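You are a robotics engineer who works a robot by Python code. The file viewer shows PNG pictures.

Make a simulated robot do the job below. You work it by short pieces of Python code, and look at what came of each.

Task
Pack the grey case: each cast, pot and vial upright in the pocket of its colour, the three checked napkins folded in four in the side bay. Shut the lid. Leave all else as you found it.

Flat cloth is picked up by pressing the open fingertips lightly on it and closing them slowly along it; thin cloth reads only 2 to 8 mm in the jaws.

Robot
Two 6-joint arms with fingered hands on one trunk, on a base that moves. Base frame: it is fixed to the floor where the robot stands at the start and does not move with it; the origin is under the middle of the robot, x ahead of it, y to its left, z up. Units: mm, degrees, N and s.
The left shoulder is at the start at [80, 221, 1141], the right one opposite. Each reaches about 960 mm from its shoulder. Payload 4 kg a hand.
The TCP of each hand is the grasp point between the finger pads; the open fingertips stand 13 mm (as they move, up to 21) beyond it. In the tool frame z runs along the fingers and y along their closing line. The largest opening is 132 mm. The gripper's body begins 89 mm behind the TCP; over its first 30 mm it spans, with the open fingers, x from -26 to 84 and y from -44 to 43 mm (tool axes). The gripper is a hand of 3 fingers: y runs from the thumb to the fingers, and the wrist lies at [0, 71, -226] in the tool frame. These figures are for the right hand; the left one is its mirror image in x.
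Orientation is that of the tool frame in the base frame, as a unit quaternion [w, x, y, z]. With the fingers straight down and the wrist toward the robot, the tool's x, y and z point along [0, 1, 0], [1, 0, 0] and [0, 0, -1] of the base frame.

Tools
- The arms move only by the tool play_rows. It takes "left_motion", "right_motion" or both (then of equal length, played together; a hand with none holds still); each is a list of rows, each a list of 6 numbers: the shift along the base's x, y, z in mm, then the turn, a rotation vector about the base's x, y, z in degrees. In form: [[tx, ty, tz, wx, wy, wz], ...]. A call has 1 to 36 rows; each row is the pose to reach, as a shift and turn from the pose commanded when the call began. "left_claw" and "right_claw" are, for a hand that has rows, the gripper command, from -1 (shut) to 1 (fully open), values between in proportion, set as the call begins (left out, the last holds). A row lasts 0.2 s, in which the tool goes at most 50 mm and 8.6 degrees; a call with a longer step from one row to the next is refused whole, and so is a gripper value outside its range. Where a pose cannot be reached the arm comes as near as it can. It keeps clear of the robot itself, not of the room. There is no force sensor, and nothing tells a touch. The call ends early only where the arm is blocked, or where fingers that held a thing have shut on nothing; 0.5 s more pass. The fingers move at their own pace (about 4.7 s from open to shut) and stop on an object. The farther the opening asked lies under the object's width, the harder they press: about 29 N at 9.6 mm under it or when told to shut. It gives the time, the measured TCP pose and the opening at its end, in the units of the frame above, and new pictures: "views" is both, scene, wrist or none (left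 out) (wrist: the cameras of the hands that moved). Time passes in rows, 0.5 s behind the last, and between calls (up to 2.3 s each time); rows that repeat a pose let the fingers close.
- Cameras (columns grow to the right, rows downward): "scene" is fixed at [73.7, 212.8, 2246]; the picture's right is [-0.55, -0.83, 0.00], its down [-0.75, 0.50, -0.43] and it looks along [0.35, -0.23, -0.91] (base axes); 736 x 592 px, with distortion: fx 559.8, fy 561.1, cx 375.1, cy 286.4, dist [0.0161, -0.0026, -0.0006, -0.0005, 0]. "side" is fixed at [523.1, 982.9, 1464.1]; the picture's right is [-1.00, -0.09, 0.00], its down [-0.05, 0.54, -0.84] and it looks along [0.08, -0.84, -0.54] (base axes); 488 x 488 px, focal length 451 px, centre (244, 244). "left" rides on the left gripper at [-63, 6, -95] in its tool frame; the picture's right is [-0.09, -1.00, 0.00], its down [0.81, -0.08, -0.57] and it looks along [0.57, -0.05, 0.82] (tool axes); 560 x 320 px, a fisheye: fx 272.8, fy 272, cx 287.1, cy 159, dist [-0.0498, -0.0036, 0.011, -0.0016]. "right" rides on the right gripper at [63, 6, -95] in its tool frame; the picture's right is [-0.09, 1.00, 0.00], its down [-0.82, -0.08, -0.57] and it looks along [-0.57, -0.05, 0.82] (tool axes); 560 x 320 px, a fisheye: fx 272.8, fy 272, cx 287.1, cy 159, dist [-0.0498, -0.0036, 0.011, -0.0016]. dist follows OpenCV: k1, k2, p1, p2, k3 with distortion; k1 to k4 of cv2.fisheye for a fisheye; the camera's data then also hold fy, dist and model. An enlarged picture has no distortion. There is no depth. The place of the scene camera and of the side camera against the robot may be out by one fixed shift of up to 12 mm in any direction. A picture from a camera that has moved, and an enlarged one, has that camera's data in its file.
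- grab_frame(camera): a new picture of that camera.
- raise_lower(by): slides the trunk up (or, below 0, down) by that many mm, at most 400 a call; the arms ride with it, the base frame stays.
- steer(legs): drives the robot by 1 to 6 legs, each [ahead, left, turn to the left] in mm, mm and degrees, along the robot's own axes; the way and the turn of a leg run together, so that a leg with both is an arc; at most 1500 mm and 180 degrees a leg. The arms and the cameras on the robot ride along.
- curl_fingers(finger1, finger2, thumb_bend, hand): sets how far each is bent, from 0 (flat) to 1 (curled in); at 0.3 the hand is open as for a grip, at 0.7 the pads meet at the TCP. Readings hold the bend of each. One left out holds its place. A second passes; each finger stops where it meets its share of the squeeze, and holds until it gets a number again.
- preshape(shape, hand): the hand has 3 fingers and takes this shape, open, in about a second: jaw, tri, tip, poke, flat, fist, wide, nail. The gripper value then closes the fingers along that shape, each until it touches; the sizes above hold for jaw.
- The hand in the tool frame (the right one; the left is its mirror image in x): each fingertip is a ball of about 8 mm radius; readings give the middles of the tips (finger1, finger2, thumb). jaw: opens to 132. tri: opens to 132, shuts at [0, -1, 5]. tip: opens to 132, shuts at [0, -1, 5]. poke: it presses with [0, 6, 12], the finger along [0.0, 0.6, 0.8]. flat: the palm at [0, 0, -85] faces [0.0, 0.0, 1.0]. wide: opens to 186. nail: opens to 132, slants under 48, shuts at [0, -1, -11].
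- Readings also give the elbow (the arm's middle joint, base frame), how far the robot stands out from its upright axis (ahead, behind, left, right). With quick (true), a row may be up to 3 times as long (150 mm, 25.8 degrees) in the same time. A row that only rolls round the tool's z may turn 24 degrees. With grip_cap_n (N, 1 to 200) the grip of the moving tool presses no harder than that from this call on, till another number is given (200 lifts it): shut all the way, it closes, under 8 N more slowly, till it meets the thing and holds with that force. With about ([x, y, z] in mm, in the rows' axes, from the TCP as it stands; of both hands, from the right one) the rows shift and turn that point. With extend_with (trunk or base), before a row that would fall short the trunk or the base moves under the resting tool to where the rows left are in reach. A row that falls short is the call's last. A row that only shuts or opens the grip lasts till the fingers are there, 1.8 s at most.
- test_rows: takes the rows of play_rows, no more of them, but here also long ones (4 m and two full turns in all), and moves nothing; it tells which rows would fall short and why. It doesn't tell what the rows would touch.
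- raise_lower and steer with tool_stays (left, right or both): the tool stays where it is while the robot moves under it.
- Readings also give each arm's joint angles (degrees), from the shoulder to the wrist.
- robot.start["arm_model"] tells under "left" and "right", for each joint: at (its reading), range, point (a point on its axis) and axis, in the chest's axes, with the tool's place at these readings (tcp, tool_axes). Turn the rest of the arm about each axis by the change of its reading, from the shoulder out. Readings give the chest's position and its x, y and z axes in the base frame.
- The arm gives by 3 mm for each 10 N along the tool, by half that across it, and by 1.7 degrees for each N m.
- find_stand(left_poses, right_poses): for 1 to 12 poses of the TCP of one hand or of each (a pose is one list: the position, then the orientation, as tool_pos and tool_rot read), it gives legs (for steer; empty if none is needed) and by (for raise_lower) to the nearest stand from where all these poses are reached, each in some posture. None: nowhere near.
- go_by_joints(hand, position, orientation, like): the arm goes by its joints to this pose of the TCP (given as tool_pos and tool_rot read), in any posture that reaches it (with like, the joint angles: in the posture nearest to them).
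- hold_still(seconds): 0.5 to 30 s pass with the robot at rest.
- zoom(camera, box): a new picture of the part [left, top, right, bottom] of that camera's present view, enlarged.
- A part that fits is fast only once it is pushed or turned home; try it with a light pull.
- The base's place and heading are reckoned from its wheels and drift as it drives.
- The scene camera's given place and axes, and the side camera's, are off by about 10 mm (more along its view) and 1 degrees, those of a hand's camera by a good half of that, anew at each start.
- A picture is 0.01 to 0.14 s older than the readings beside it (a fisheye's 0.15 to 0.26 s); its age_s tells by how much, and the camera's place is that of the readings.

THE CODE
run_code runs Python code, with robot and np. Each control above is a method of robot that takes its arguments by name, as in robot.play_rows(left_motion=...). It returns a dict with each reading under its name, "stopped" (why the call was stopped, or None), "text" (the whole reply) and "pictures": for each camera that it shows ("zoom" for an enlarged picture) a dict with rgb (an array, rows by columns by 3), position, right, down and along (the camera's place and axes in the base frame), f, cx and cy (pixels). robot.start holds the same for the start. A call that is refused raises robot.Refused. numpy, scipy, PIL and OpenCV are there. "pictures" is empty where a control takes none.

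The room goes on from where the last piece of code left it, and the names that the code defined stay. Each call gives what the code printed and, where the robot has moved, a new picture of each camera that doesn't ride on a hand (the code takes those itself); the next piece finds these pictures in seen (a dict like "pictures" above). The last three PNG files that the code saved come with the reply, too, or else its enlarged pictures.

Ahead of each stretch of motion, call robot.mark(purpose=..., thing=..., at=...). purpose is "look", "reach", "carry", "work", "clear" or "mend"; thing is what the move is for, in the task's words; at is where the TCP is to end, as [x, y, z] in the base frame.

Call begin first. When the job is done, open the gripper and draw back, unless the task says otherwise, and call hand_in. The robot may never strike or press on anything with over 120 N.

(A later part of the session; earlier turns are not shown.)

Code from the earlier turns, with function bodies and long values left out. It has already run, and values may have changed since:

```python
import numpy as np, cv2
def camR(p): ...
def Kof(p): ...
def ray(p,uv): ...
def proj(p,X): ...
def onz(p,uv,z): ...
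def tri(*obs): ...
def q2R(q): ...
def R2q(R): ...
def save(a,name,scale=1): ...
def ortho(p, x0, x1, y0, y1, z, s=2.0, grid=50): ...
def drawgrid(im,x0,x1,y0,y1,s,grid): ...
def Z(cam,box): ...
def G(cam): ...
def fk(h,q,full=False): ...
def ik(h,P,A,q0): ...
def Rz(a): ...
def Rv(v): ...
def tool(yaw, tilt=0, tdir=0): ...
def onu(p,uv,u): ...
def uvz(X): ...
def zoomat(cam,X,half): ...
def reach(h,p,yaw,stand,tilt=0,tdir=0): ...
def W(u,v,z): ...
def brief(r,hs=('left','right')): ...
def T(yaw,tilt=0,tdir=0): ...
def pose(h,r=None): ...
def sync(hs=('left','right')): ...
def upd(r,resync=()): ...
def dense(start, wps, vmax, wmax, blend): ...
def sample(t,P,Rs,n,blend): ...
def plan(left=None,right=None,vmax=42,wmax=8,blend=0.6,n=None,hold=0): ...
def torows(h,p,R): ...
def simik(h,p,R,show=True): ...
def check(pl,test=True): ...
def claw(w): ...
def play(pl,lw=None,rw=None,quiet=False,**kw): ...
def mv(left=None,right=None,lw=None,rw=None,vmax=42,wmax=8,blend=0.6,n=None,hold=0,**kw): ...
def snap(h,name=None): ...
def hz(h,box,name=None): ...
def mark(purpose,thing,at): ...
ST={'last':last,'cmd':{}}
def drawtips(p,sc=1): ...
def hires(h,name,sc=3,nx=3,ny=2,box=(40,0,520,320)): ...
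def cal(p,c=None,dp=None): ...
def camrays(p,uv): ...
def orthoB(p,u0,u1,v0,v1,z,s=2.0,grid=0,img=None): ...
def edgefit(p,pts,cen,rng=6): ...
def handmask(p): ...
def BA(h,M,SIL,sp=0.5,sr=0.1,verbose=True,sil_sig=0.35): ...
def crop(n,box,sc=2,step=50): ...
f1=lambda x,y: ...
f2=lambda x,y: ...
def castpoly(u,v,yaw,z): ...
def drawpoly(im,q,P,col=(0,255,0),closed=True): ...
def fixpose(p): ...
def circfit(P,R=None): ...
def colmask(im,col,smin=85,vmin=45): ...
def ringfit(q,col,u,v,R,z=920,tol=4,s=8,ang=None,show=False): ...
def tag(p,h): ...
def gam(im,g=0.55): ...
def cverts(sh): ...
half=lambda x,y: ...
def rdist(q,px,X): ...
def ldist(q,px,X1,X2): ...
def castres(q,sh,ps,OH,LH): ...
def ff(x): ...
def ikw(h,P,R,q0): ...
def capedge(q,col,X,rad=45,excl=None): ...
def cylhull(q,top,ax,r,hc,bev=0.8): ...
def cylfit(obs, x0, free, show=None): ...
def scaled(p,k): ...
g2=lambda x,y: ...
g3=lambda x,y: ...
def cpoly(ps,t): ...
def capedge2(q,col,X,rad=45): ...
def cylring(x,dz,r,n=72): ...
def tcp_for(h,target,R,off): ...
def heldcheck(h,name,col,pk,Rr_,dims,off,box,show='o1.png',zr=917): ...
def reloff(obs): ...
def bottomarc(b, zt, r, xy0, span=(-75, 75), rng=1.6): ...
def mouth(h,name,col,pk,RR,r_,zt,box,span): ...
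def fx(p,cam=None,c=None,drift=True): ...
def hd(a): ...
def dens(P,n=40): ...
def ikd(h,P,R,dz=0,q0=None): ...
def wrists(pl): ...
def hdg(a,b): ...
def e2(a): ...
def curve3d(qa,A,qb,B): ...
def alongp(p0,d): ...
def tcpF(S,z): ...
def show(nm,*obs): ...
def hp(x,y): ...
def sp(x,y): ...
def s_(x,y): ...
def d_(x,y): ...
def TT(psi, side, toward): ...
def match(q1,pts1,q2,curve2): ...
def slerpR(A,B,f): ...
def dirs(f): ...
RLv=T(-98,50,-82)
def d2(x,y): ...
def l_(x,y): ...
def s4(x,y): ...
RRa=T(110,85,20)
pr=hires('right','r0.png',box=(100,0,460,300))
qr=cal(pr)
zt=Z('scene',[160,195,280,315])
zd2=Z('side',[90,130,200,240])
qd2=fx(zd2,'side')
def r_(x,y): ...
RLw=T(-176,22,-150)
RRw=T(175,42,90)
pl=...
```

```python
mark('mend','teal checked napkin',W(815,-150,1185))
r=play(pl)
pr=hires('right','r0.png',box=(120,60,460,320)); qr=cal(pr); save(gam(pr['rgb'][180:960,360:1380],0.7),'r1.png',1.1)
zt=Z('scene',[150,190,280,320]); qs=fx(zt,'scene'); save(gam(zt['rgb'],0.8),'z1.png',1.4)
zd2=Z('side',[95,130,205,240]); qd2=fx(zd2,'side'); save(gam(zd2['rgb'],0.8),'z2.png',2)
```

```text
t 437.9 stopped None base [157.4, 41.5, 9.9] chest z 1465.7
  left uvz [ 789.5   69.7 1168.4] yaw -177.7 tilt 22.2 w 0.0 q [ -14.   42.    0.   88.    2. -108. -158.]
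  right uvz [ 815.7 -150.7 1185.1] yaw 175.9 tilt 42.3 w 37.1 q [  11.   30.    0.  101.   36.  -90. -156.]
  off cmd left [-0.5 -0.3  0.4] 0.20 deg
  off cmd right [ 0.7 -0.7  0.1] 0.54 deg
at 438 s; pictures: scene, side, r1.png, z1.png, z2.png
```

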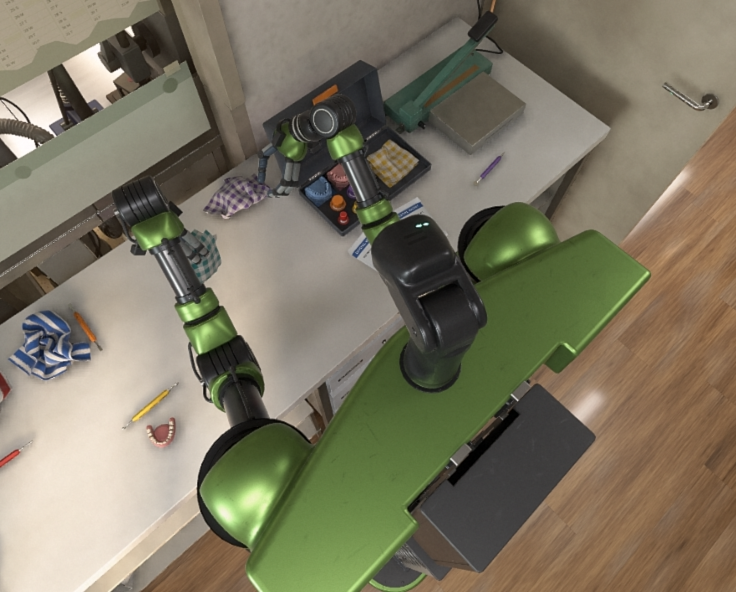

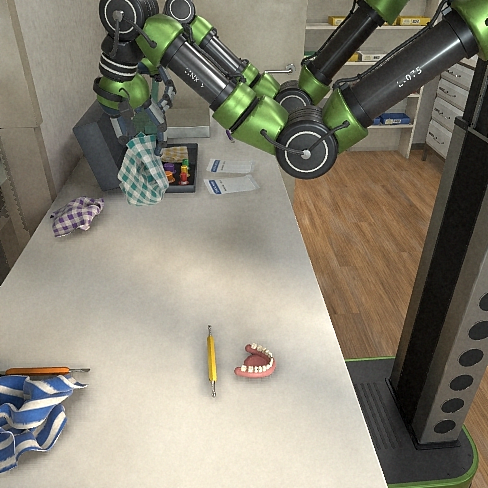

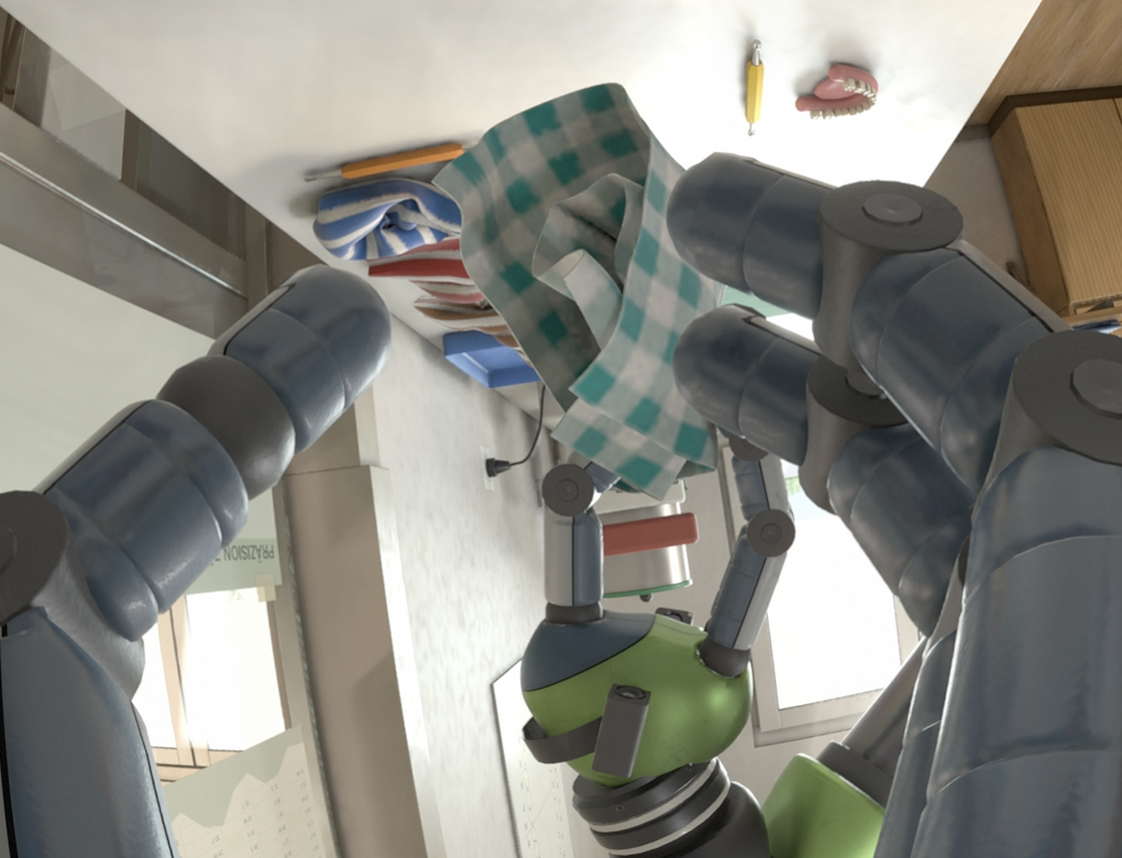

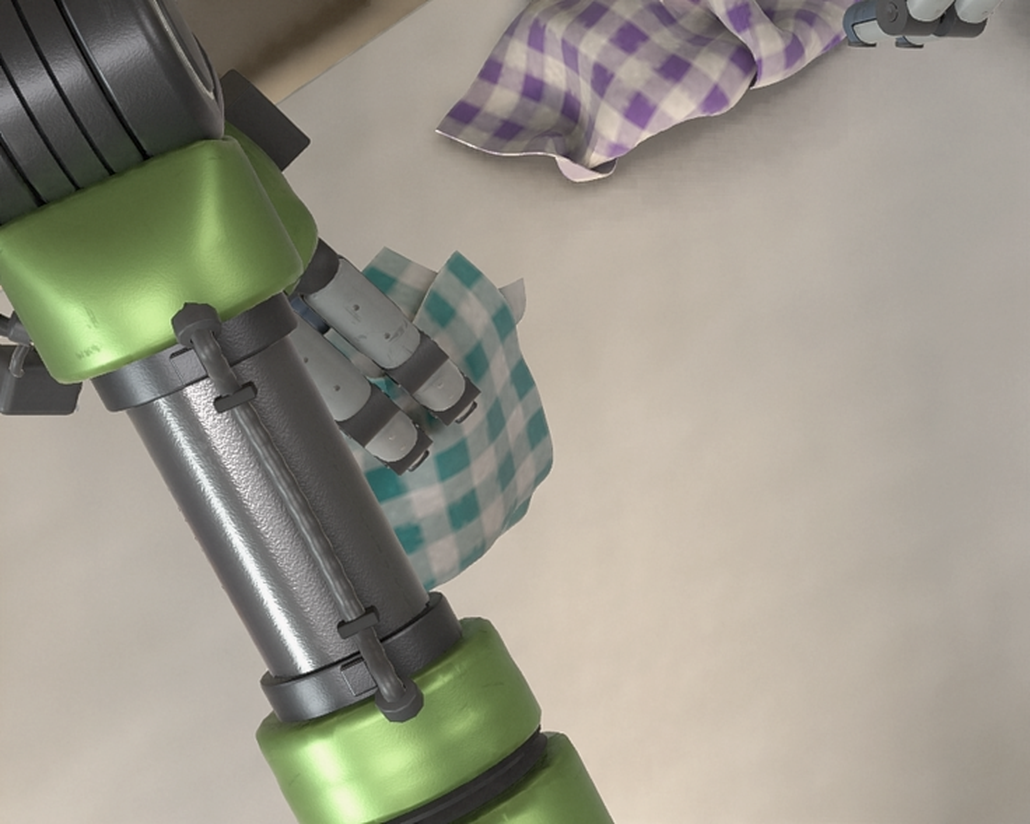

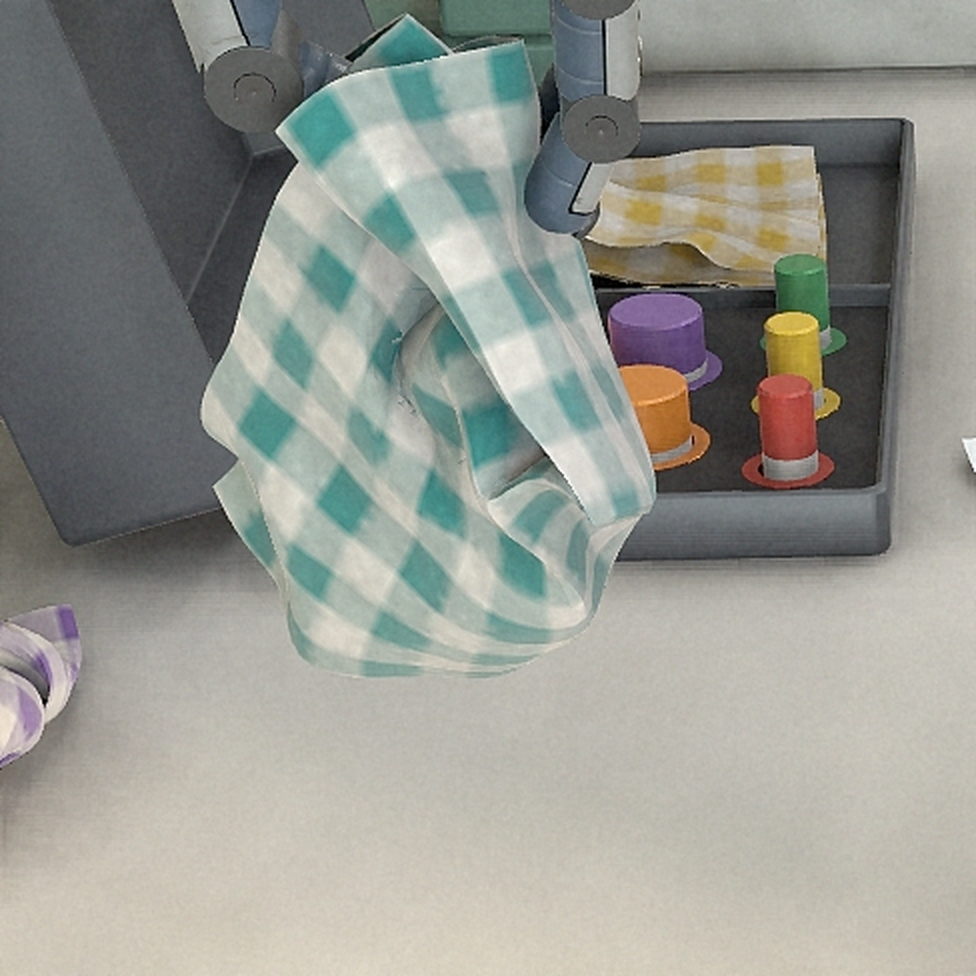

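```python
import inspect
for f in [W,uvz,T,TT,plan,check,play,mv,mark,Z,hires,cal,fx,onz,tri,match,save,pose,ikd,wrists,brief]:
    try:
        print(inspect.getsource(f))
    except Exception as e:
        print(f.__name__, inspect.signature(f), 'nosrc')
print(pose('left'),pose('right'))
```

```text
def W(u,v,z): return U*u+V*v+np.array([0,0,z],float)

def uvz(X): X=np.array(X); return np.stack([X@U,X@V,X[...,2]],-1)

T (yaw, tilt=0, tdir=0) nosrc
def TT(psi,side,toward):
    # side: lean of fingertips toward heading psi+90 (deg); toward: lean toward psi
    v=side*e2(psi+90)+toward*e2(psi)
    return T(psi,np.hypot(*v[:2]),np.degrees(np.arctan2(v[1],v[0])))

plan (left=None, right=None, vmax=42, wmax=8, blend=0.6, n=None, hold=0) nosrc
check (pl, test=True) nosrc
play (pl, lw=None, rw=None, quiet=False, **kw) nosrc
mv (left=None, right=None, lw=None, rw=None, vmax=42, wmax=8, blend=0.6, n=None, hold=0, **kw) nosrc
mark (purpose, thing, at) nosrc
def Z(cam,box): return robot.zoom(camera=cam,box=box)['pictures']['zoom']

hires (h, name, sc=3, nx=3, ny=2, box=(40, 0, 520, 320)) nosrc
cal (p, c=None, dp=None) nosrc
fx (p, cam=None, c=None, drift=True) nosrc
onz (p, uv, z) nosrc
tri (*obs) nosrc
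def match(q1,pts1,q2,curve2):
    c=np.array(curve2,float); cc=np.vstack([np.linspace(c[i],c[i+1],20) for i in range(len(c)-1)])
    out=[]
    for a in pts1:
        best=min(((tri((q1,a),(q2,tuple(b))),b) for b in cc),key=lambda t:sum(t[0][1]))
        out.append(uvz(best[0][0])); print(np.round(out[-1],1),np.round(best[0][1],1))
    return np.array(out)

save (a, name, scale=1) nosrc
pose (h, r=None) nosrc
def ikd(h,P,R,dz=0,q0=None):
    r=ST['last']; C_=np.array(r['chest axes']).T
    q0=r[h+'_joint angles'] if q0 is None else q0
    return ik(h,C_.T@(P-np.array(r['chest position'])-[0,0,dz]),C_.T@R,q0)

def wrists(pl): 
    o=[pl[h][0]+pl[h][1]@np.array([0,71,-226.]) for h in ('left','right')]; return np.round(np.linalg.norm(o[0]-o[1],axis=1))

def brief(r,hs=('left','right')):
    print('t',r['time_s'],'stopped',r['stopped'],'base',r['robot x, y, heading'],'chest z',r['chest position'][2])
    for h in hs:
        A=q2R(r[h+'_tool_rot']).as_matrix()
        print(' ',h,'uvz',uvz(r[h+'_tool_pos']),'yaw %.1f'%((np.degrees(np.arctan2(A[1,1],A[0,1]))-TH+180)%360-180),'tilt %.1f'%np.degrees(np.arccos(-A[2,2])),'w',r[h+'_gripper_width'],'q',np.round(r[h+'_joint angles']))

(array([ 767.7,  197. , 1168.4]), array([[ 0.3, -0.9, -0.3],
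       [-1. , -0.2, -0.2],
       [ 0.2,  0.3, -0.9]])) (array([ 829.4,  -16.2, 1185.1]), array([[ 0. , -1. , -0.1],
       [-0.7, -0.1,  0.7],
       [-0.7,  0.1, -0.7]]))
at 438 s; pictures: none, as the robot has not moved
```

```python
qs_raw=Z('scene',[150,150,330,330]); qd_raw=Z('side',[60,110,220,270])
qr_raw=hires('right','qr')
print(qs_raw['rgb'].shape,qd_raw['rgb'].shape,qr_raw['rgb'].shape if isinstance(qr_raw,dict) else type(qr_raw))
save(qs_raw['rgb'],'a_s.png',1.4); save(qd_raw['rgb'],'a_d.png',1.6); save(qr_raw['rgb'],'a_r.png',0.9)
```

```text
(589, 736, 3) (488, 488, 3) (960, 1680, 3)
at 438 s; pictures: a_s.png, a_d.png, a_r.png
```

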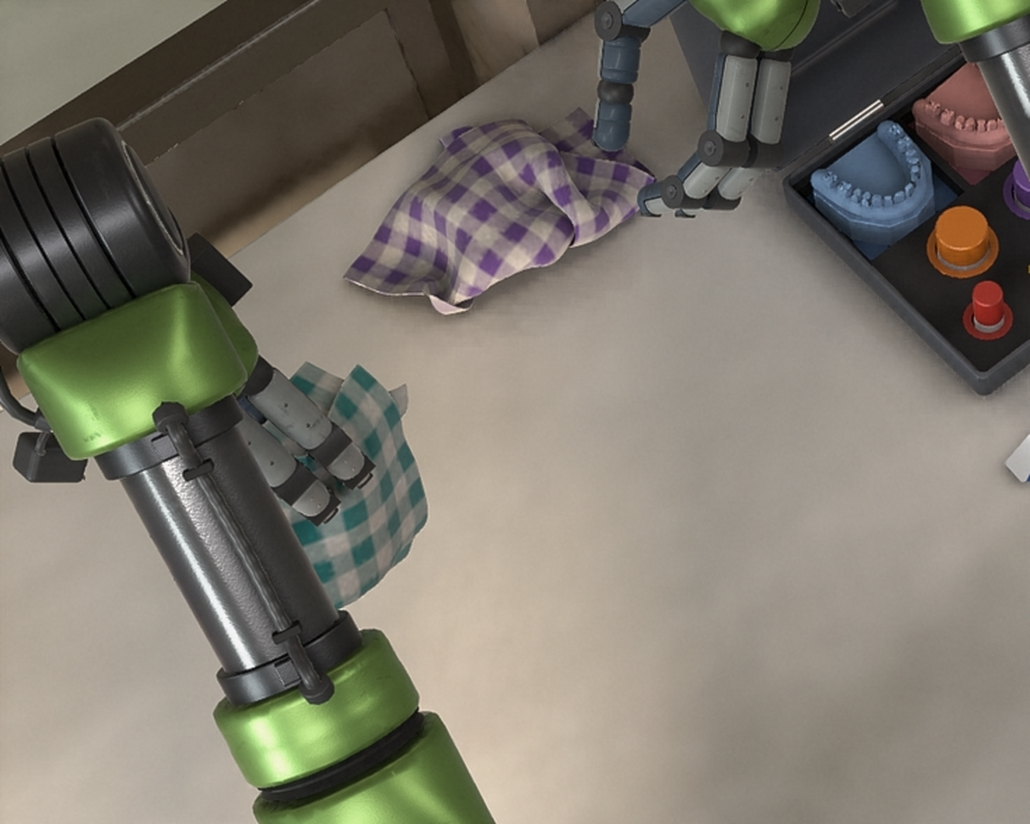

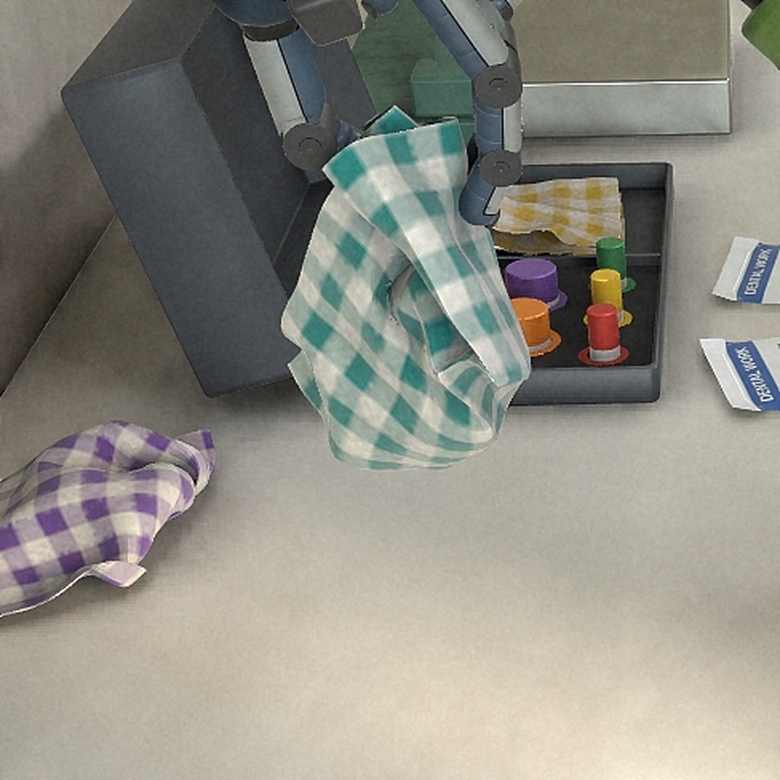

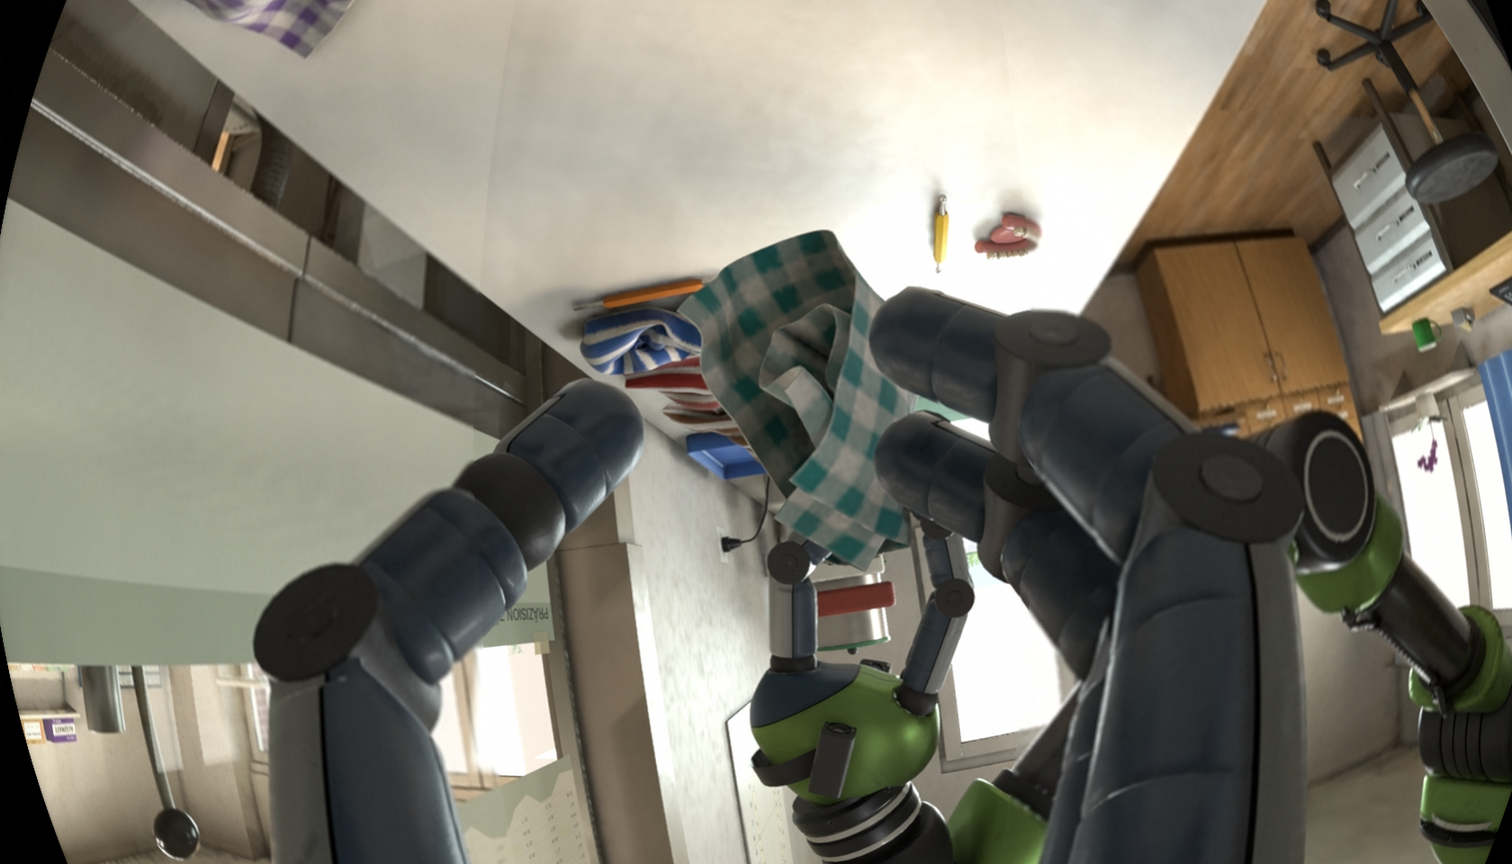

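```python
def r_(x,y): return (360+x/1.1,180+y/1.1)
s14=lambda x,y:(x/1.4,y/1.4)
print(type(qs),qs.keys(), qs['rgb'].shape)
for n,a,b in [('T3',(570,388),(457,251)),('C',(552,437),(386,247)),('Wc',(580,250),(524,279))]:
    X,res=tri((qr,r_(*a)),(qs,s14(*b))); print(n,np.round(uvz(X),1),np.round(res,1))
X,res=tri((qr,r_(433,183)),(qd2,d_(214,485))); print('T2',np.round(uvz(X),1),np.round(res,1))
X,res=tri((qr,r_(570,388)),(qd2,d_(407,14))); print('T3',np.round(uvz(X),1),np.round(res,1))
save(qr['rgb'][180:960,360:1380],'a_r.png',1.1); save(qs['rgb'],'a_s.png',1.4); save(qd2['rgb'],'a_d.png',2)
```

```text
<class 'dict'> dict_keys(['position', 'right', 'down', 'along', 'f', 'cx', 'cy', 'age_s', 'rgb']) (589, 736, 3)
T3 [ 827.8   16.6 1164.8] [1.2 1.2]
C [ 837.9   35.5 1177. ] [1.4 1.4]
Wc [ 820.8   -0.1 1128.7] [3.2 3.2]
T2 [ 869.2   36.  1079.6] [0.6 0.6]
T3 [ 822.6  -22.7 1170.7] [2.5 2.5]
at 438 s; pictures: a_r.png, a_s.png, a_d.png
```

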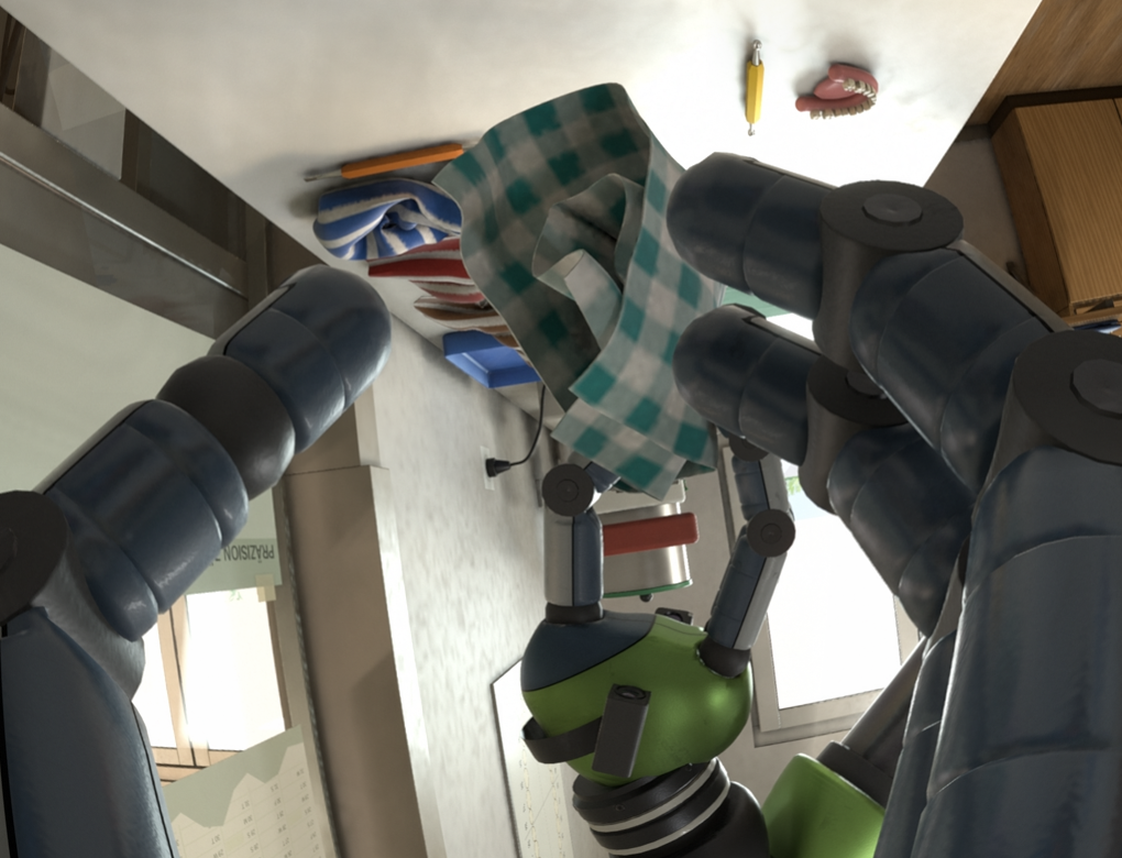

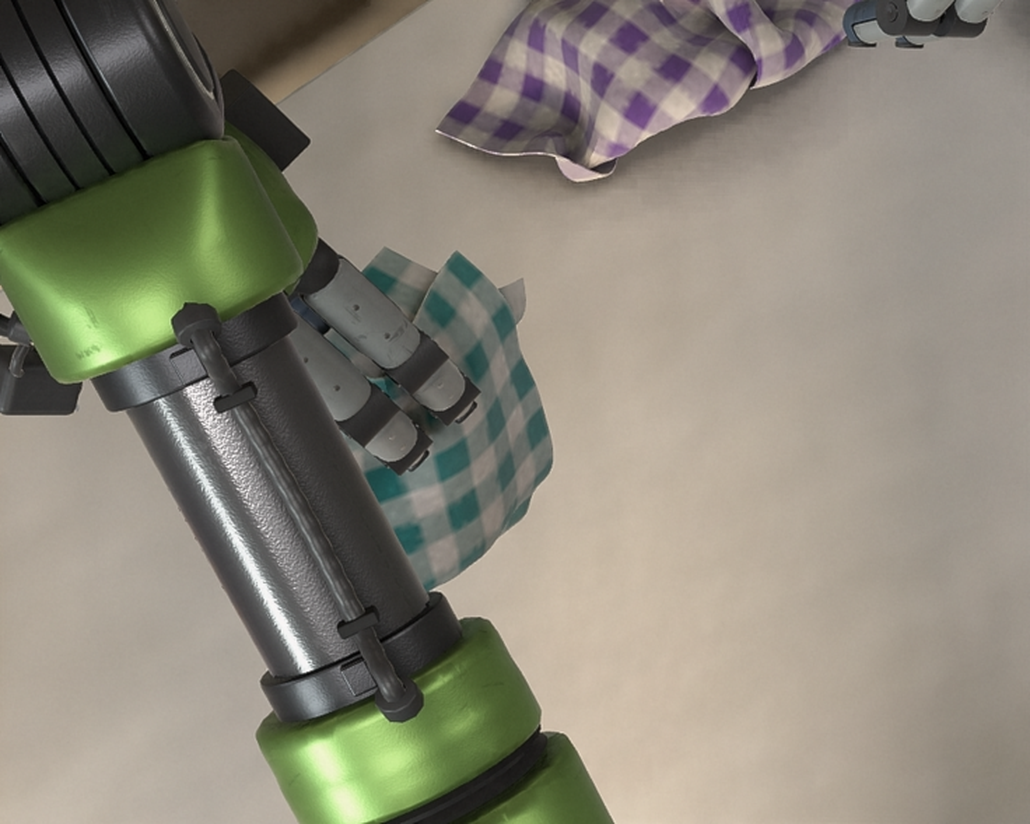

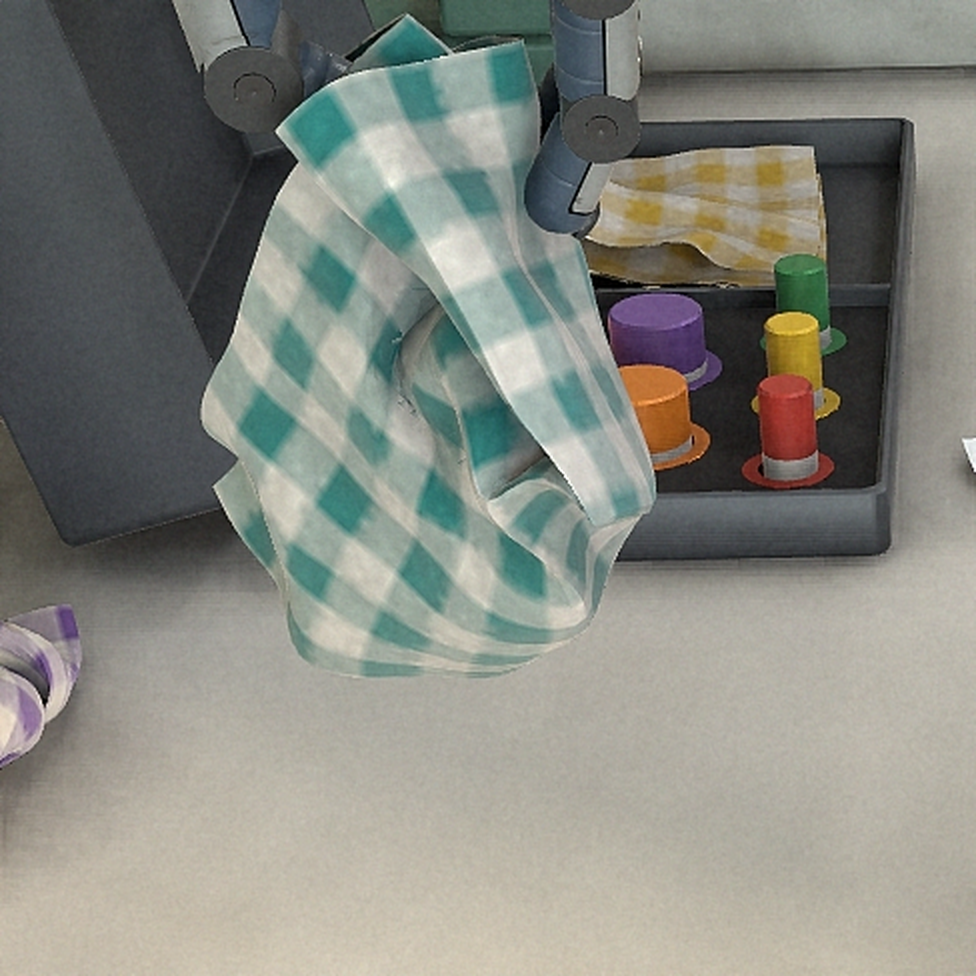

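```python
print('G'); EG=match(qr,[r_(*p) for p in [(570,388),(590,368),(607,350),(620,315),(630,270),(642,210),(650,150)]],qs,[s14(*p) for p in [(457,251),(480,272),(500,290),(516,322),(535,375),(551,430),(552,470),(530,500)]])
print('H'); EH=match(qr,[r_(*p) for p in [(570,388),(595,410),(620,425),(650,442),(680,458)]],qs,[s14(*p) for p in [(457,251),(440,275),(427,292),(415,320),(400,350)]])
print('Cedge'); EC=match(qr,[r_(*p) for p in [(552,437),(563,420),(575,402)]],qs,[s14(*p) for p in [(386,247),(410,258),(437,272),(460,285)]])
save(qr['rgb'][180+300:180+480,360+460:360+700],'a_r.png',4.5); save(qs['rgb'][150:330,240:420],'a_s.png',5)
```

```text
G
[ 827.8   16.6 1164.8] [1.2 1.2]
[ 821.6   15.4 1160.4] [0.1 0.1]
[ 815.4   14.  1155.9] [0.1 0.1]
[ 809.7   13.4 1145.7] [0.1 0.1]
[ 804.4   15.3 1131.4] [0. 0.]
[ 797.3   19.4 1110.7] [0.1 0.1]
[ 790.6   25.3 1087.2] [0.1 0.1]
H
[ 827.8   16.6 1164.8] [1.2 1.2]
[ 821.7   18.  1173. ] [0.6 0.6]
[ 815.5   23.1 1178.7] [0. 0.]
[ 807.2   36.2 1184.4] [0. 0.]
[ 798.2   44.9 1190.7] [0. 0.]
Cedge
[ 837.9   35.5 1177. ] [1.4 1.4]
[ 834.3   33.2 1172.9] [0.1 0.1]
[ 829.3   29.8 1168.2] [0.1 0.1]
at 438 s; pictures: a_r.png, a_s.png
```

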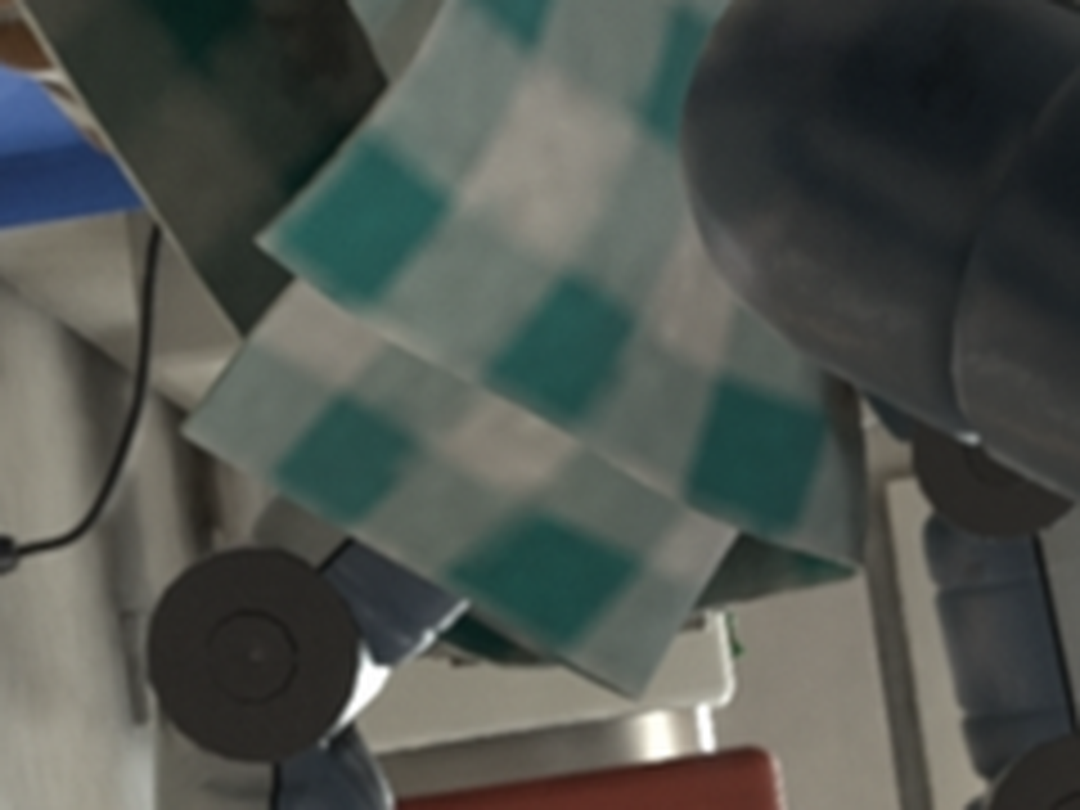

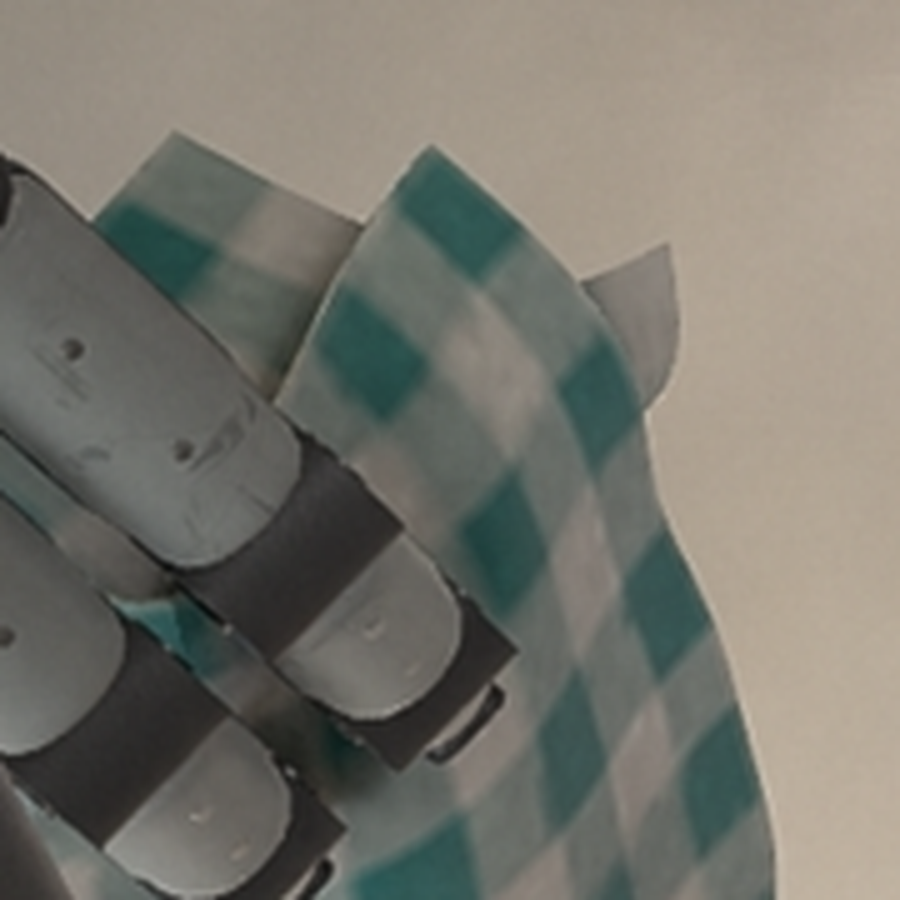

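```python
ql=cal(hires('left','ql'))
print(ST['last']['left_joint angles'],ST['last']['right_joint angles'])
save(ql['rgb'],'a_l.png',0.9)
print(uvz(ql['position']),uvz(qr['position']))
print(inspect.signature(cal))
```

```text
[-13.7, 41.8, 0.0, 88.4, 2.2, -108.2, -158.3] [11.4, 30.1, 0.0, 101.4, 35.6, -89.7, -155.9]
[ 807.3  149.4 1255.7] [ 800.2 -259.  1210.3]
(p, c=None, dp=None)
at 438 s; pictures: a_l.png
```

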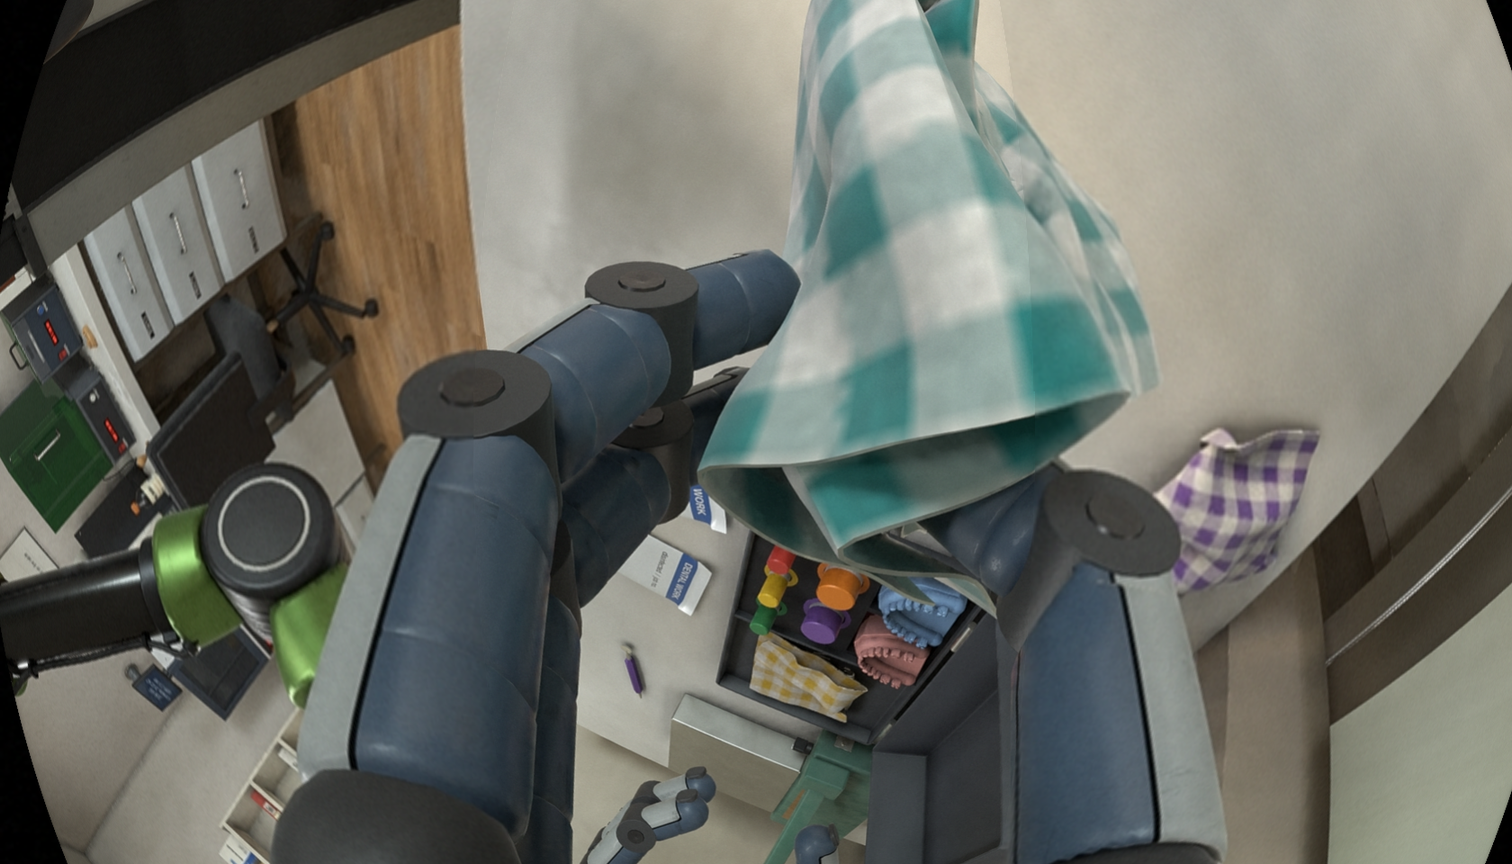

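```python
print('G'); EG2=match(qd2,[d_(*p) for p in [(214,485),(232,520),(250,550),(270,578),(285,598)]],qr,[r_(*p) for p in [(433,183),(450,163),(465,150),(480,135),(510,115),(540,100),(580,88),(620,85)]])
print('E1'); E12=match(qd2,[d_(*p) for p in [(214,485),(228,471),(240,460)]],qr,[r_(*p) for p in [(433,183),(450,196),(461,208),(463,240),(470,270),(495,315),(520,350),(560,405)]])
save(qr['rgb'][180+60:180+330,360+360:360+660],'a_r.png',3.5); save(qd2['rgb'][170:350,80:260],'a_d.png',5)
```

```text
G
[ 868.8   35.7 1079.2] [0.1 0.1]
[ 865.    40.6 1072.5] [0.1 0.1]
[ 860.9   44.9 1066.8] [0.1 0.1]
[ 856.6   48.8 1061.3] [0.1 0.1]
[ 853.5   51.3 1057.4] [0. 0.]
E1
[ 864.5   55.3 1088.1] [0. 0.]
[ 863.1   44.9 1086.7] [0. 0.]
[ 861.1   42.8 1088.7] [0.7 0.7]
at 438 s; pictures: a_r.png, a_d.png
```

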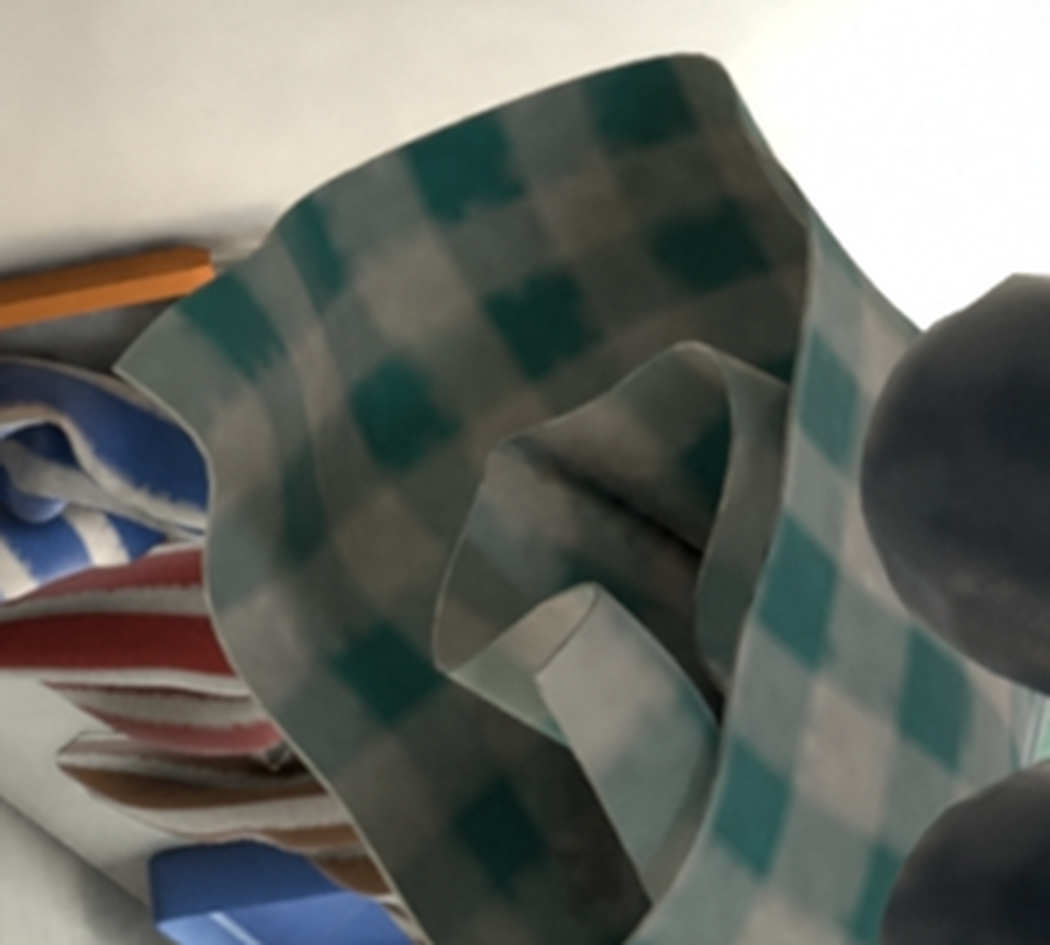

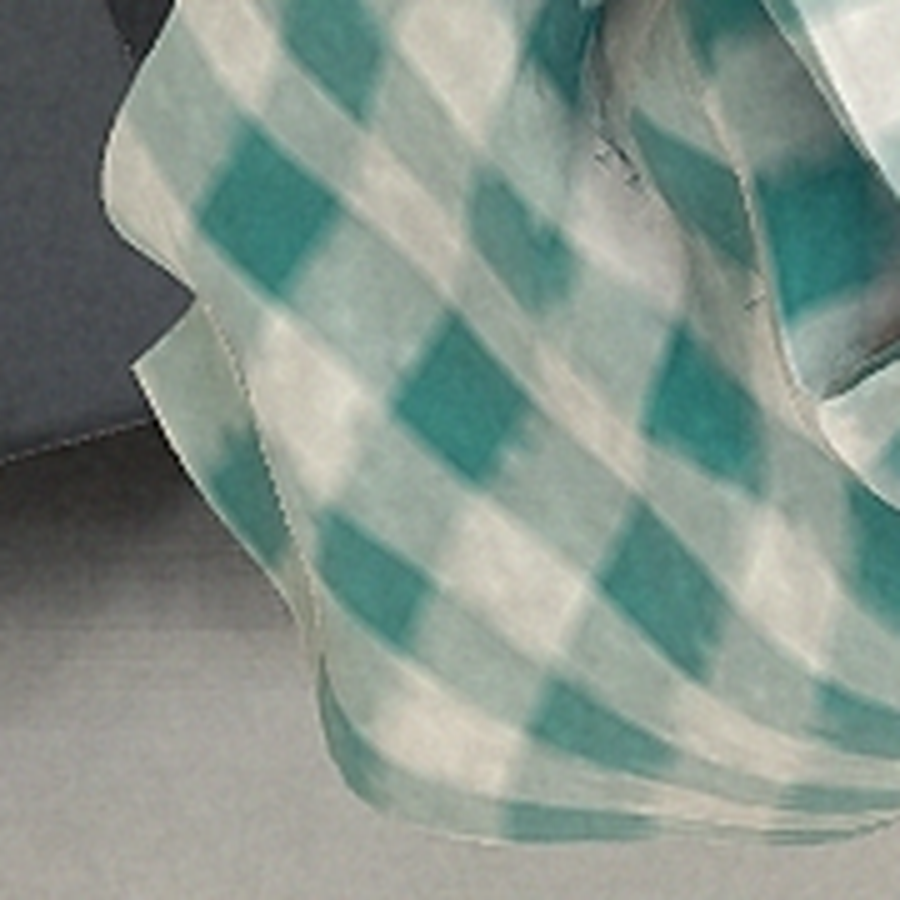

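```python
rz=lambda x,y:(720+x/3.5,240+y/3.5); dz_=lambda x,y:(80+x/5,170+y/5)
for n,a,b in [('T2',(115,370),(133,368)),('d01',(232,320),(250,500)),('d41',(385,670),(265,205)),('d23',(400,410),(370,570)),('w30',(265,650),(135,200)),('d61',(497,830),(330,50)),('d25',(538,320),(600,730)),('d05',(462,165),(560,825))]:
    X,res=tri((qr,rz(*a)),(qd2,dz_(*b))); print(n,np.round(uvz(X),1),np.round(res,1))
print('E1'); E12=match(qd2,[dz_(*p) for p in [(165,330),(195,295),(150,255),(105,190),(120,110),(170,10)]],qr,[rz(*p) for p in [(115,370),(170,410),(205,455),(212,520),(207,590),(225,660),(290,750),(360,830),(430,940)]])
def rayv(q,px,v):
    a=uvz(onz(q,px,1100)); c=uvz(q['position']); return c+(a-c)*(v-c[1])/(a[1]-c[1])
for v in (50,58,66): print(v,rayv(qr,rz(245,385),v), rayv(qr,rz(305,510),v+20))
for n,p in [('in1',(440,660)),('in2',(495,445)),('in3',(690,345)),('Wc',(540,680))]: print(n,[np.round(rayv(qr,rz(*p),v)) for v in (0,20,40)])
```

```text
T2 [ 869.5   36.2 1079.1] [0.6 0.6]
d01 [ 857.9   48.  1070.7] [0.1 0.1]
d41 [ 848.1   71.  1110. ] [0.5 0.5]
d23 [ 842.8   74.1 1075.7] [0.1 0.1]
w30 [ 861.    62.8 1107.3] [0.6 0.6]
d61 [ 838.5   82.6 1129.3] [0.7 0.7]
d25 [ 823.8   82.3 1063.2] [0.7 0.7]
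d05 [ 830.1   67.9 1046.3] [0.2 0.2]
E1
[ 863.8   44.1 1086.1] [0. 0.]
[ 861.4   42.7 1089.1] [0.6 0.6]
[ 863.1   48.2 1095.4] [0. 0.]
[ 865.3   52.  1103.4] [0. 0.]
[ 863.9   47.5 1109.2] [0. 0.]
[ 861.    33.6 1112.8] [0. 0.]
50 [ 857.7   50.  1078.6] [ 855.8   70.  1088.2]
58 [ 859.2   58.  1075.2] [ 857.1   78.  1085.3]
66 [ 860.7   66.  1071.7] [ 858.5   86.  1082.3]
in1 [array([ 833.,    0., 1132.]), array([ 835.,   20., 1126.]), array([ 838.,   40., 1120.])]
in2 [array([ 825.,    0., 1111.]), array([ 827.,   20., 1103.]), array([ 828.,   40., 1096.])]
in3 [array([ 804.,    0., 1104.]), array([ 805.,   20., 1096.]), array([ 805.,   40., 1088.])]
Wc [array([ 824.,    0., 1135.]), array([ 825.,   20., 1130.]), array([ 827.,   40., 1124.])]
at 438 s; pictures: none, as the robot has not moved
```

```python
def Rzy(z,y):
    z=W(*z); z/=np.linalg.norm(z); y=W(*y); y-=z*(y@z); y/=np.linalg.norm(y); return np.stack([np.cross(y,z),y,z],1)
def rotz(a): 
    a=np.radians(a); return np.array([[np.cos(a),-np.sin(a),0],[np.sin(a),np.cos(a),0],[0,0,1]])
PL,RL=ST['cmd']['left']; PR,RR=ST['cmd']['right']
print(uvz(PL),uvz(PR))
Pg=W(855,60,1081); Rg=Rzy((-0.55,0.5,-0.65),(-0.68,-0.68,0.15))
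for yaw,sh in [(0,(-50,0)),(0,(-80,0)),(-12,(-40,0)),(-25,(-30,10)),(-25,(-60,10)),(-40,(-30,10))]:
    A=rotz(yaw); PL2=PL+W(*sh,0); P2=PL2+A@(Pg-PL); R2=A@Rg
    print(yaw,sh,'L',ikd('left',PL2,A@RL),'\n   R',ikd('right',P2,R2),'\n   pre',ikd('right',P2-60*R2[:,2],R2))
```

```text
[ 790.   70. 1168.] [ 815. -150. 1185.]
0 (-50, 0) L (array([ -14.9,   35.9,    0. ,   99.7,    1.7, -113.5, -157.3]), 1.003758156638559e-12) 
   R (array([ -10.4,   37.6,    0. ,   72.2,   46.7,  -87. , -172. ]), 69.40914173006871) 
   pre (array([  -7. ,   42.9,    0. ,   69.1,   48.2,  -90.3, -172. ]), 73.71968179566588)
0 (-80, 0) L (array([ -15.7,   32.1,    0. ,  105.9,    1.6, -115. , -156.6]), 7.529470661584019) 
   R (array([ -10.6,   34.2,    0. ,   77.2,   47.7,  -88.9, -172. ]), 56.944147497900495) 
   pre (array([  -7.1,   39.8,    0. ,   74. ,   49.4,  -92.4, -172. ]), 59.91032726630544)
-12 (-40, 0) L (array([ -14.7,   38. ,    0. ,   95.5,    6.6, -112. , -166.9]), 1.848309019039216e-11) 
   R (array([  -7.8,   35.7,    0. ,   72.5,   46.1,  -81.2, -172. ]), 30.792809987606244) 
   pre (array([  -4. ,   40.6,    0. ,   70.5,   47.5,  -85.5, -172. ]), 33.08314441956836)
-25 (-30, 10) L (array([ -14. ,   39.6,    0. ,   93.1,   12.3, -112.4, -172. ]), 33.0772162158249) 
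   R (array([  -6.5,   31.9,    0. ,   76.3,   43.8,  -74.3, -168.1]), 6.816604845378156e-13) 
   pre (array([  -2.2,   35.8,    0. ,   76.5,   45.3,  -80. , -168.1]), 2.5116554955274463e-13)
-25 (-60, 10) L (array([ -14.6,   36.1,    0. ,   99.4,   12.6, -115. , -172. ]), 25.89678896683933) 
   R (array([  -6.9,   27.2,    0. ,   84.1,   43. ,  -76.3, -165.6]), 1.6967551130940577e-11) 
   pre (array([  -2.4,   31.1,    0. ,   84.5,   44.8,  -82.3, -165.6]), 1.094324495677375e-11)
-40 (-30, 10) L (array([ -14.8,   39.8,    0. ,   94.5,   19.5, -115. , -172. ]), 93.88330265181818) 
   R (array([  -6.6,   23. ,    0. ,   90.8,   33.7,  -69.7, -152.9]), 1.904846195985646e-12) 
   pre (array([  -1.5,   25.4,    0. ,   93.9,   36.1,  -76.9, -153.4]), 5.191491405044354e-13)
at 438 s; pictures: none, as the robot has not moved
```

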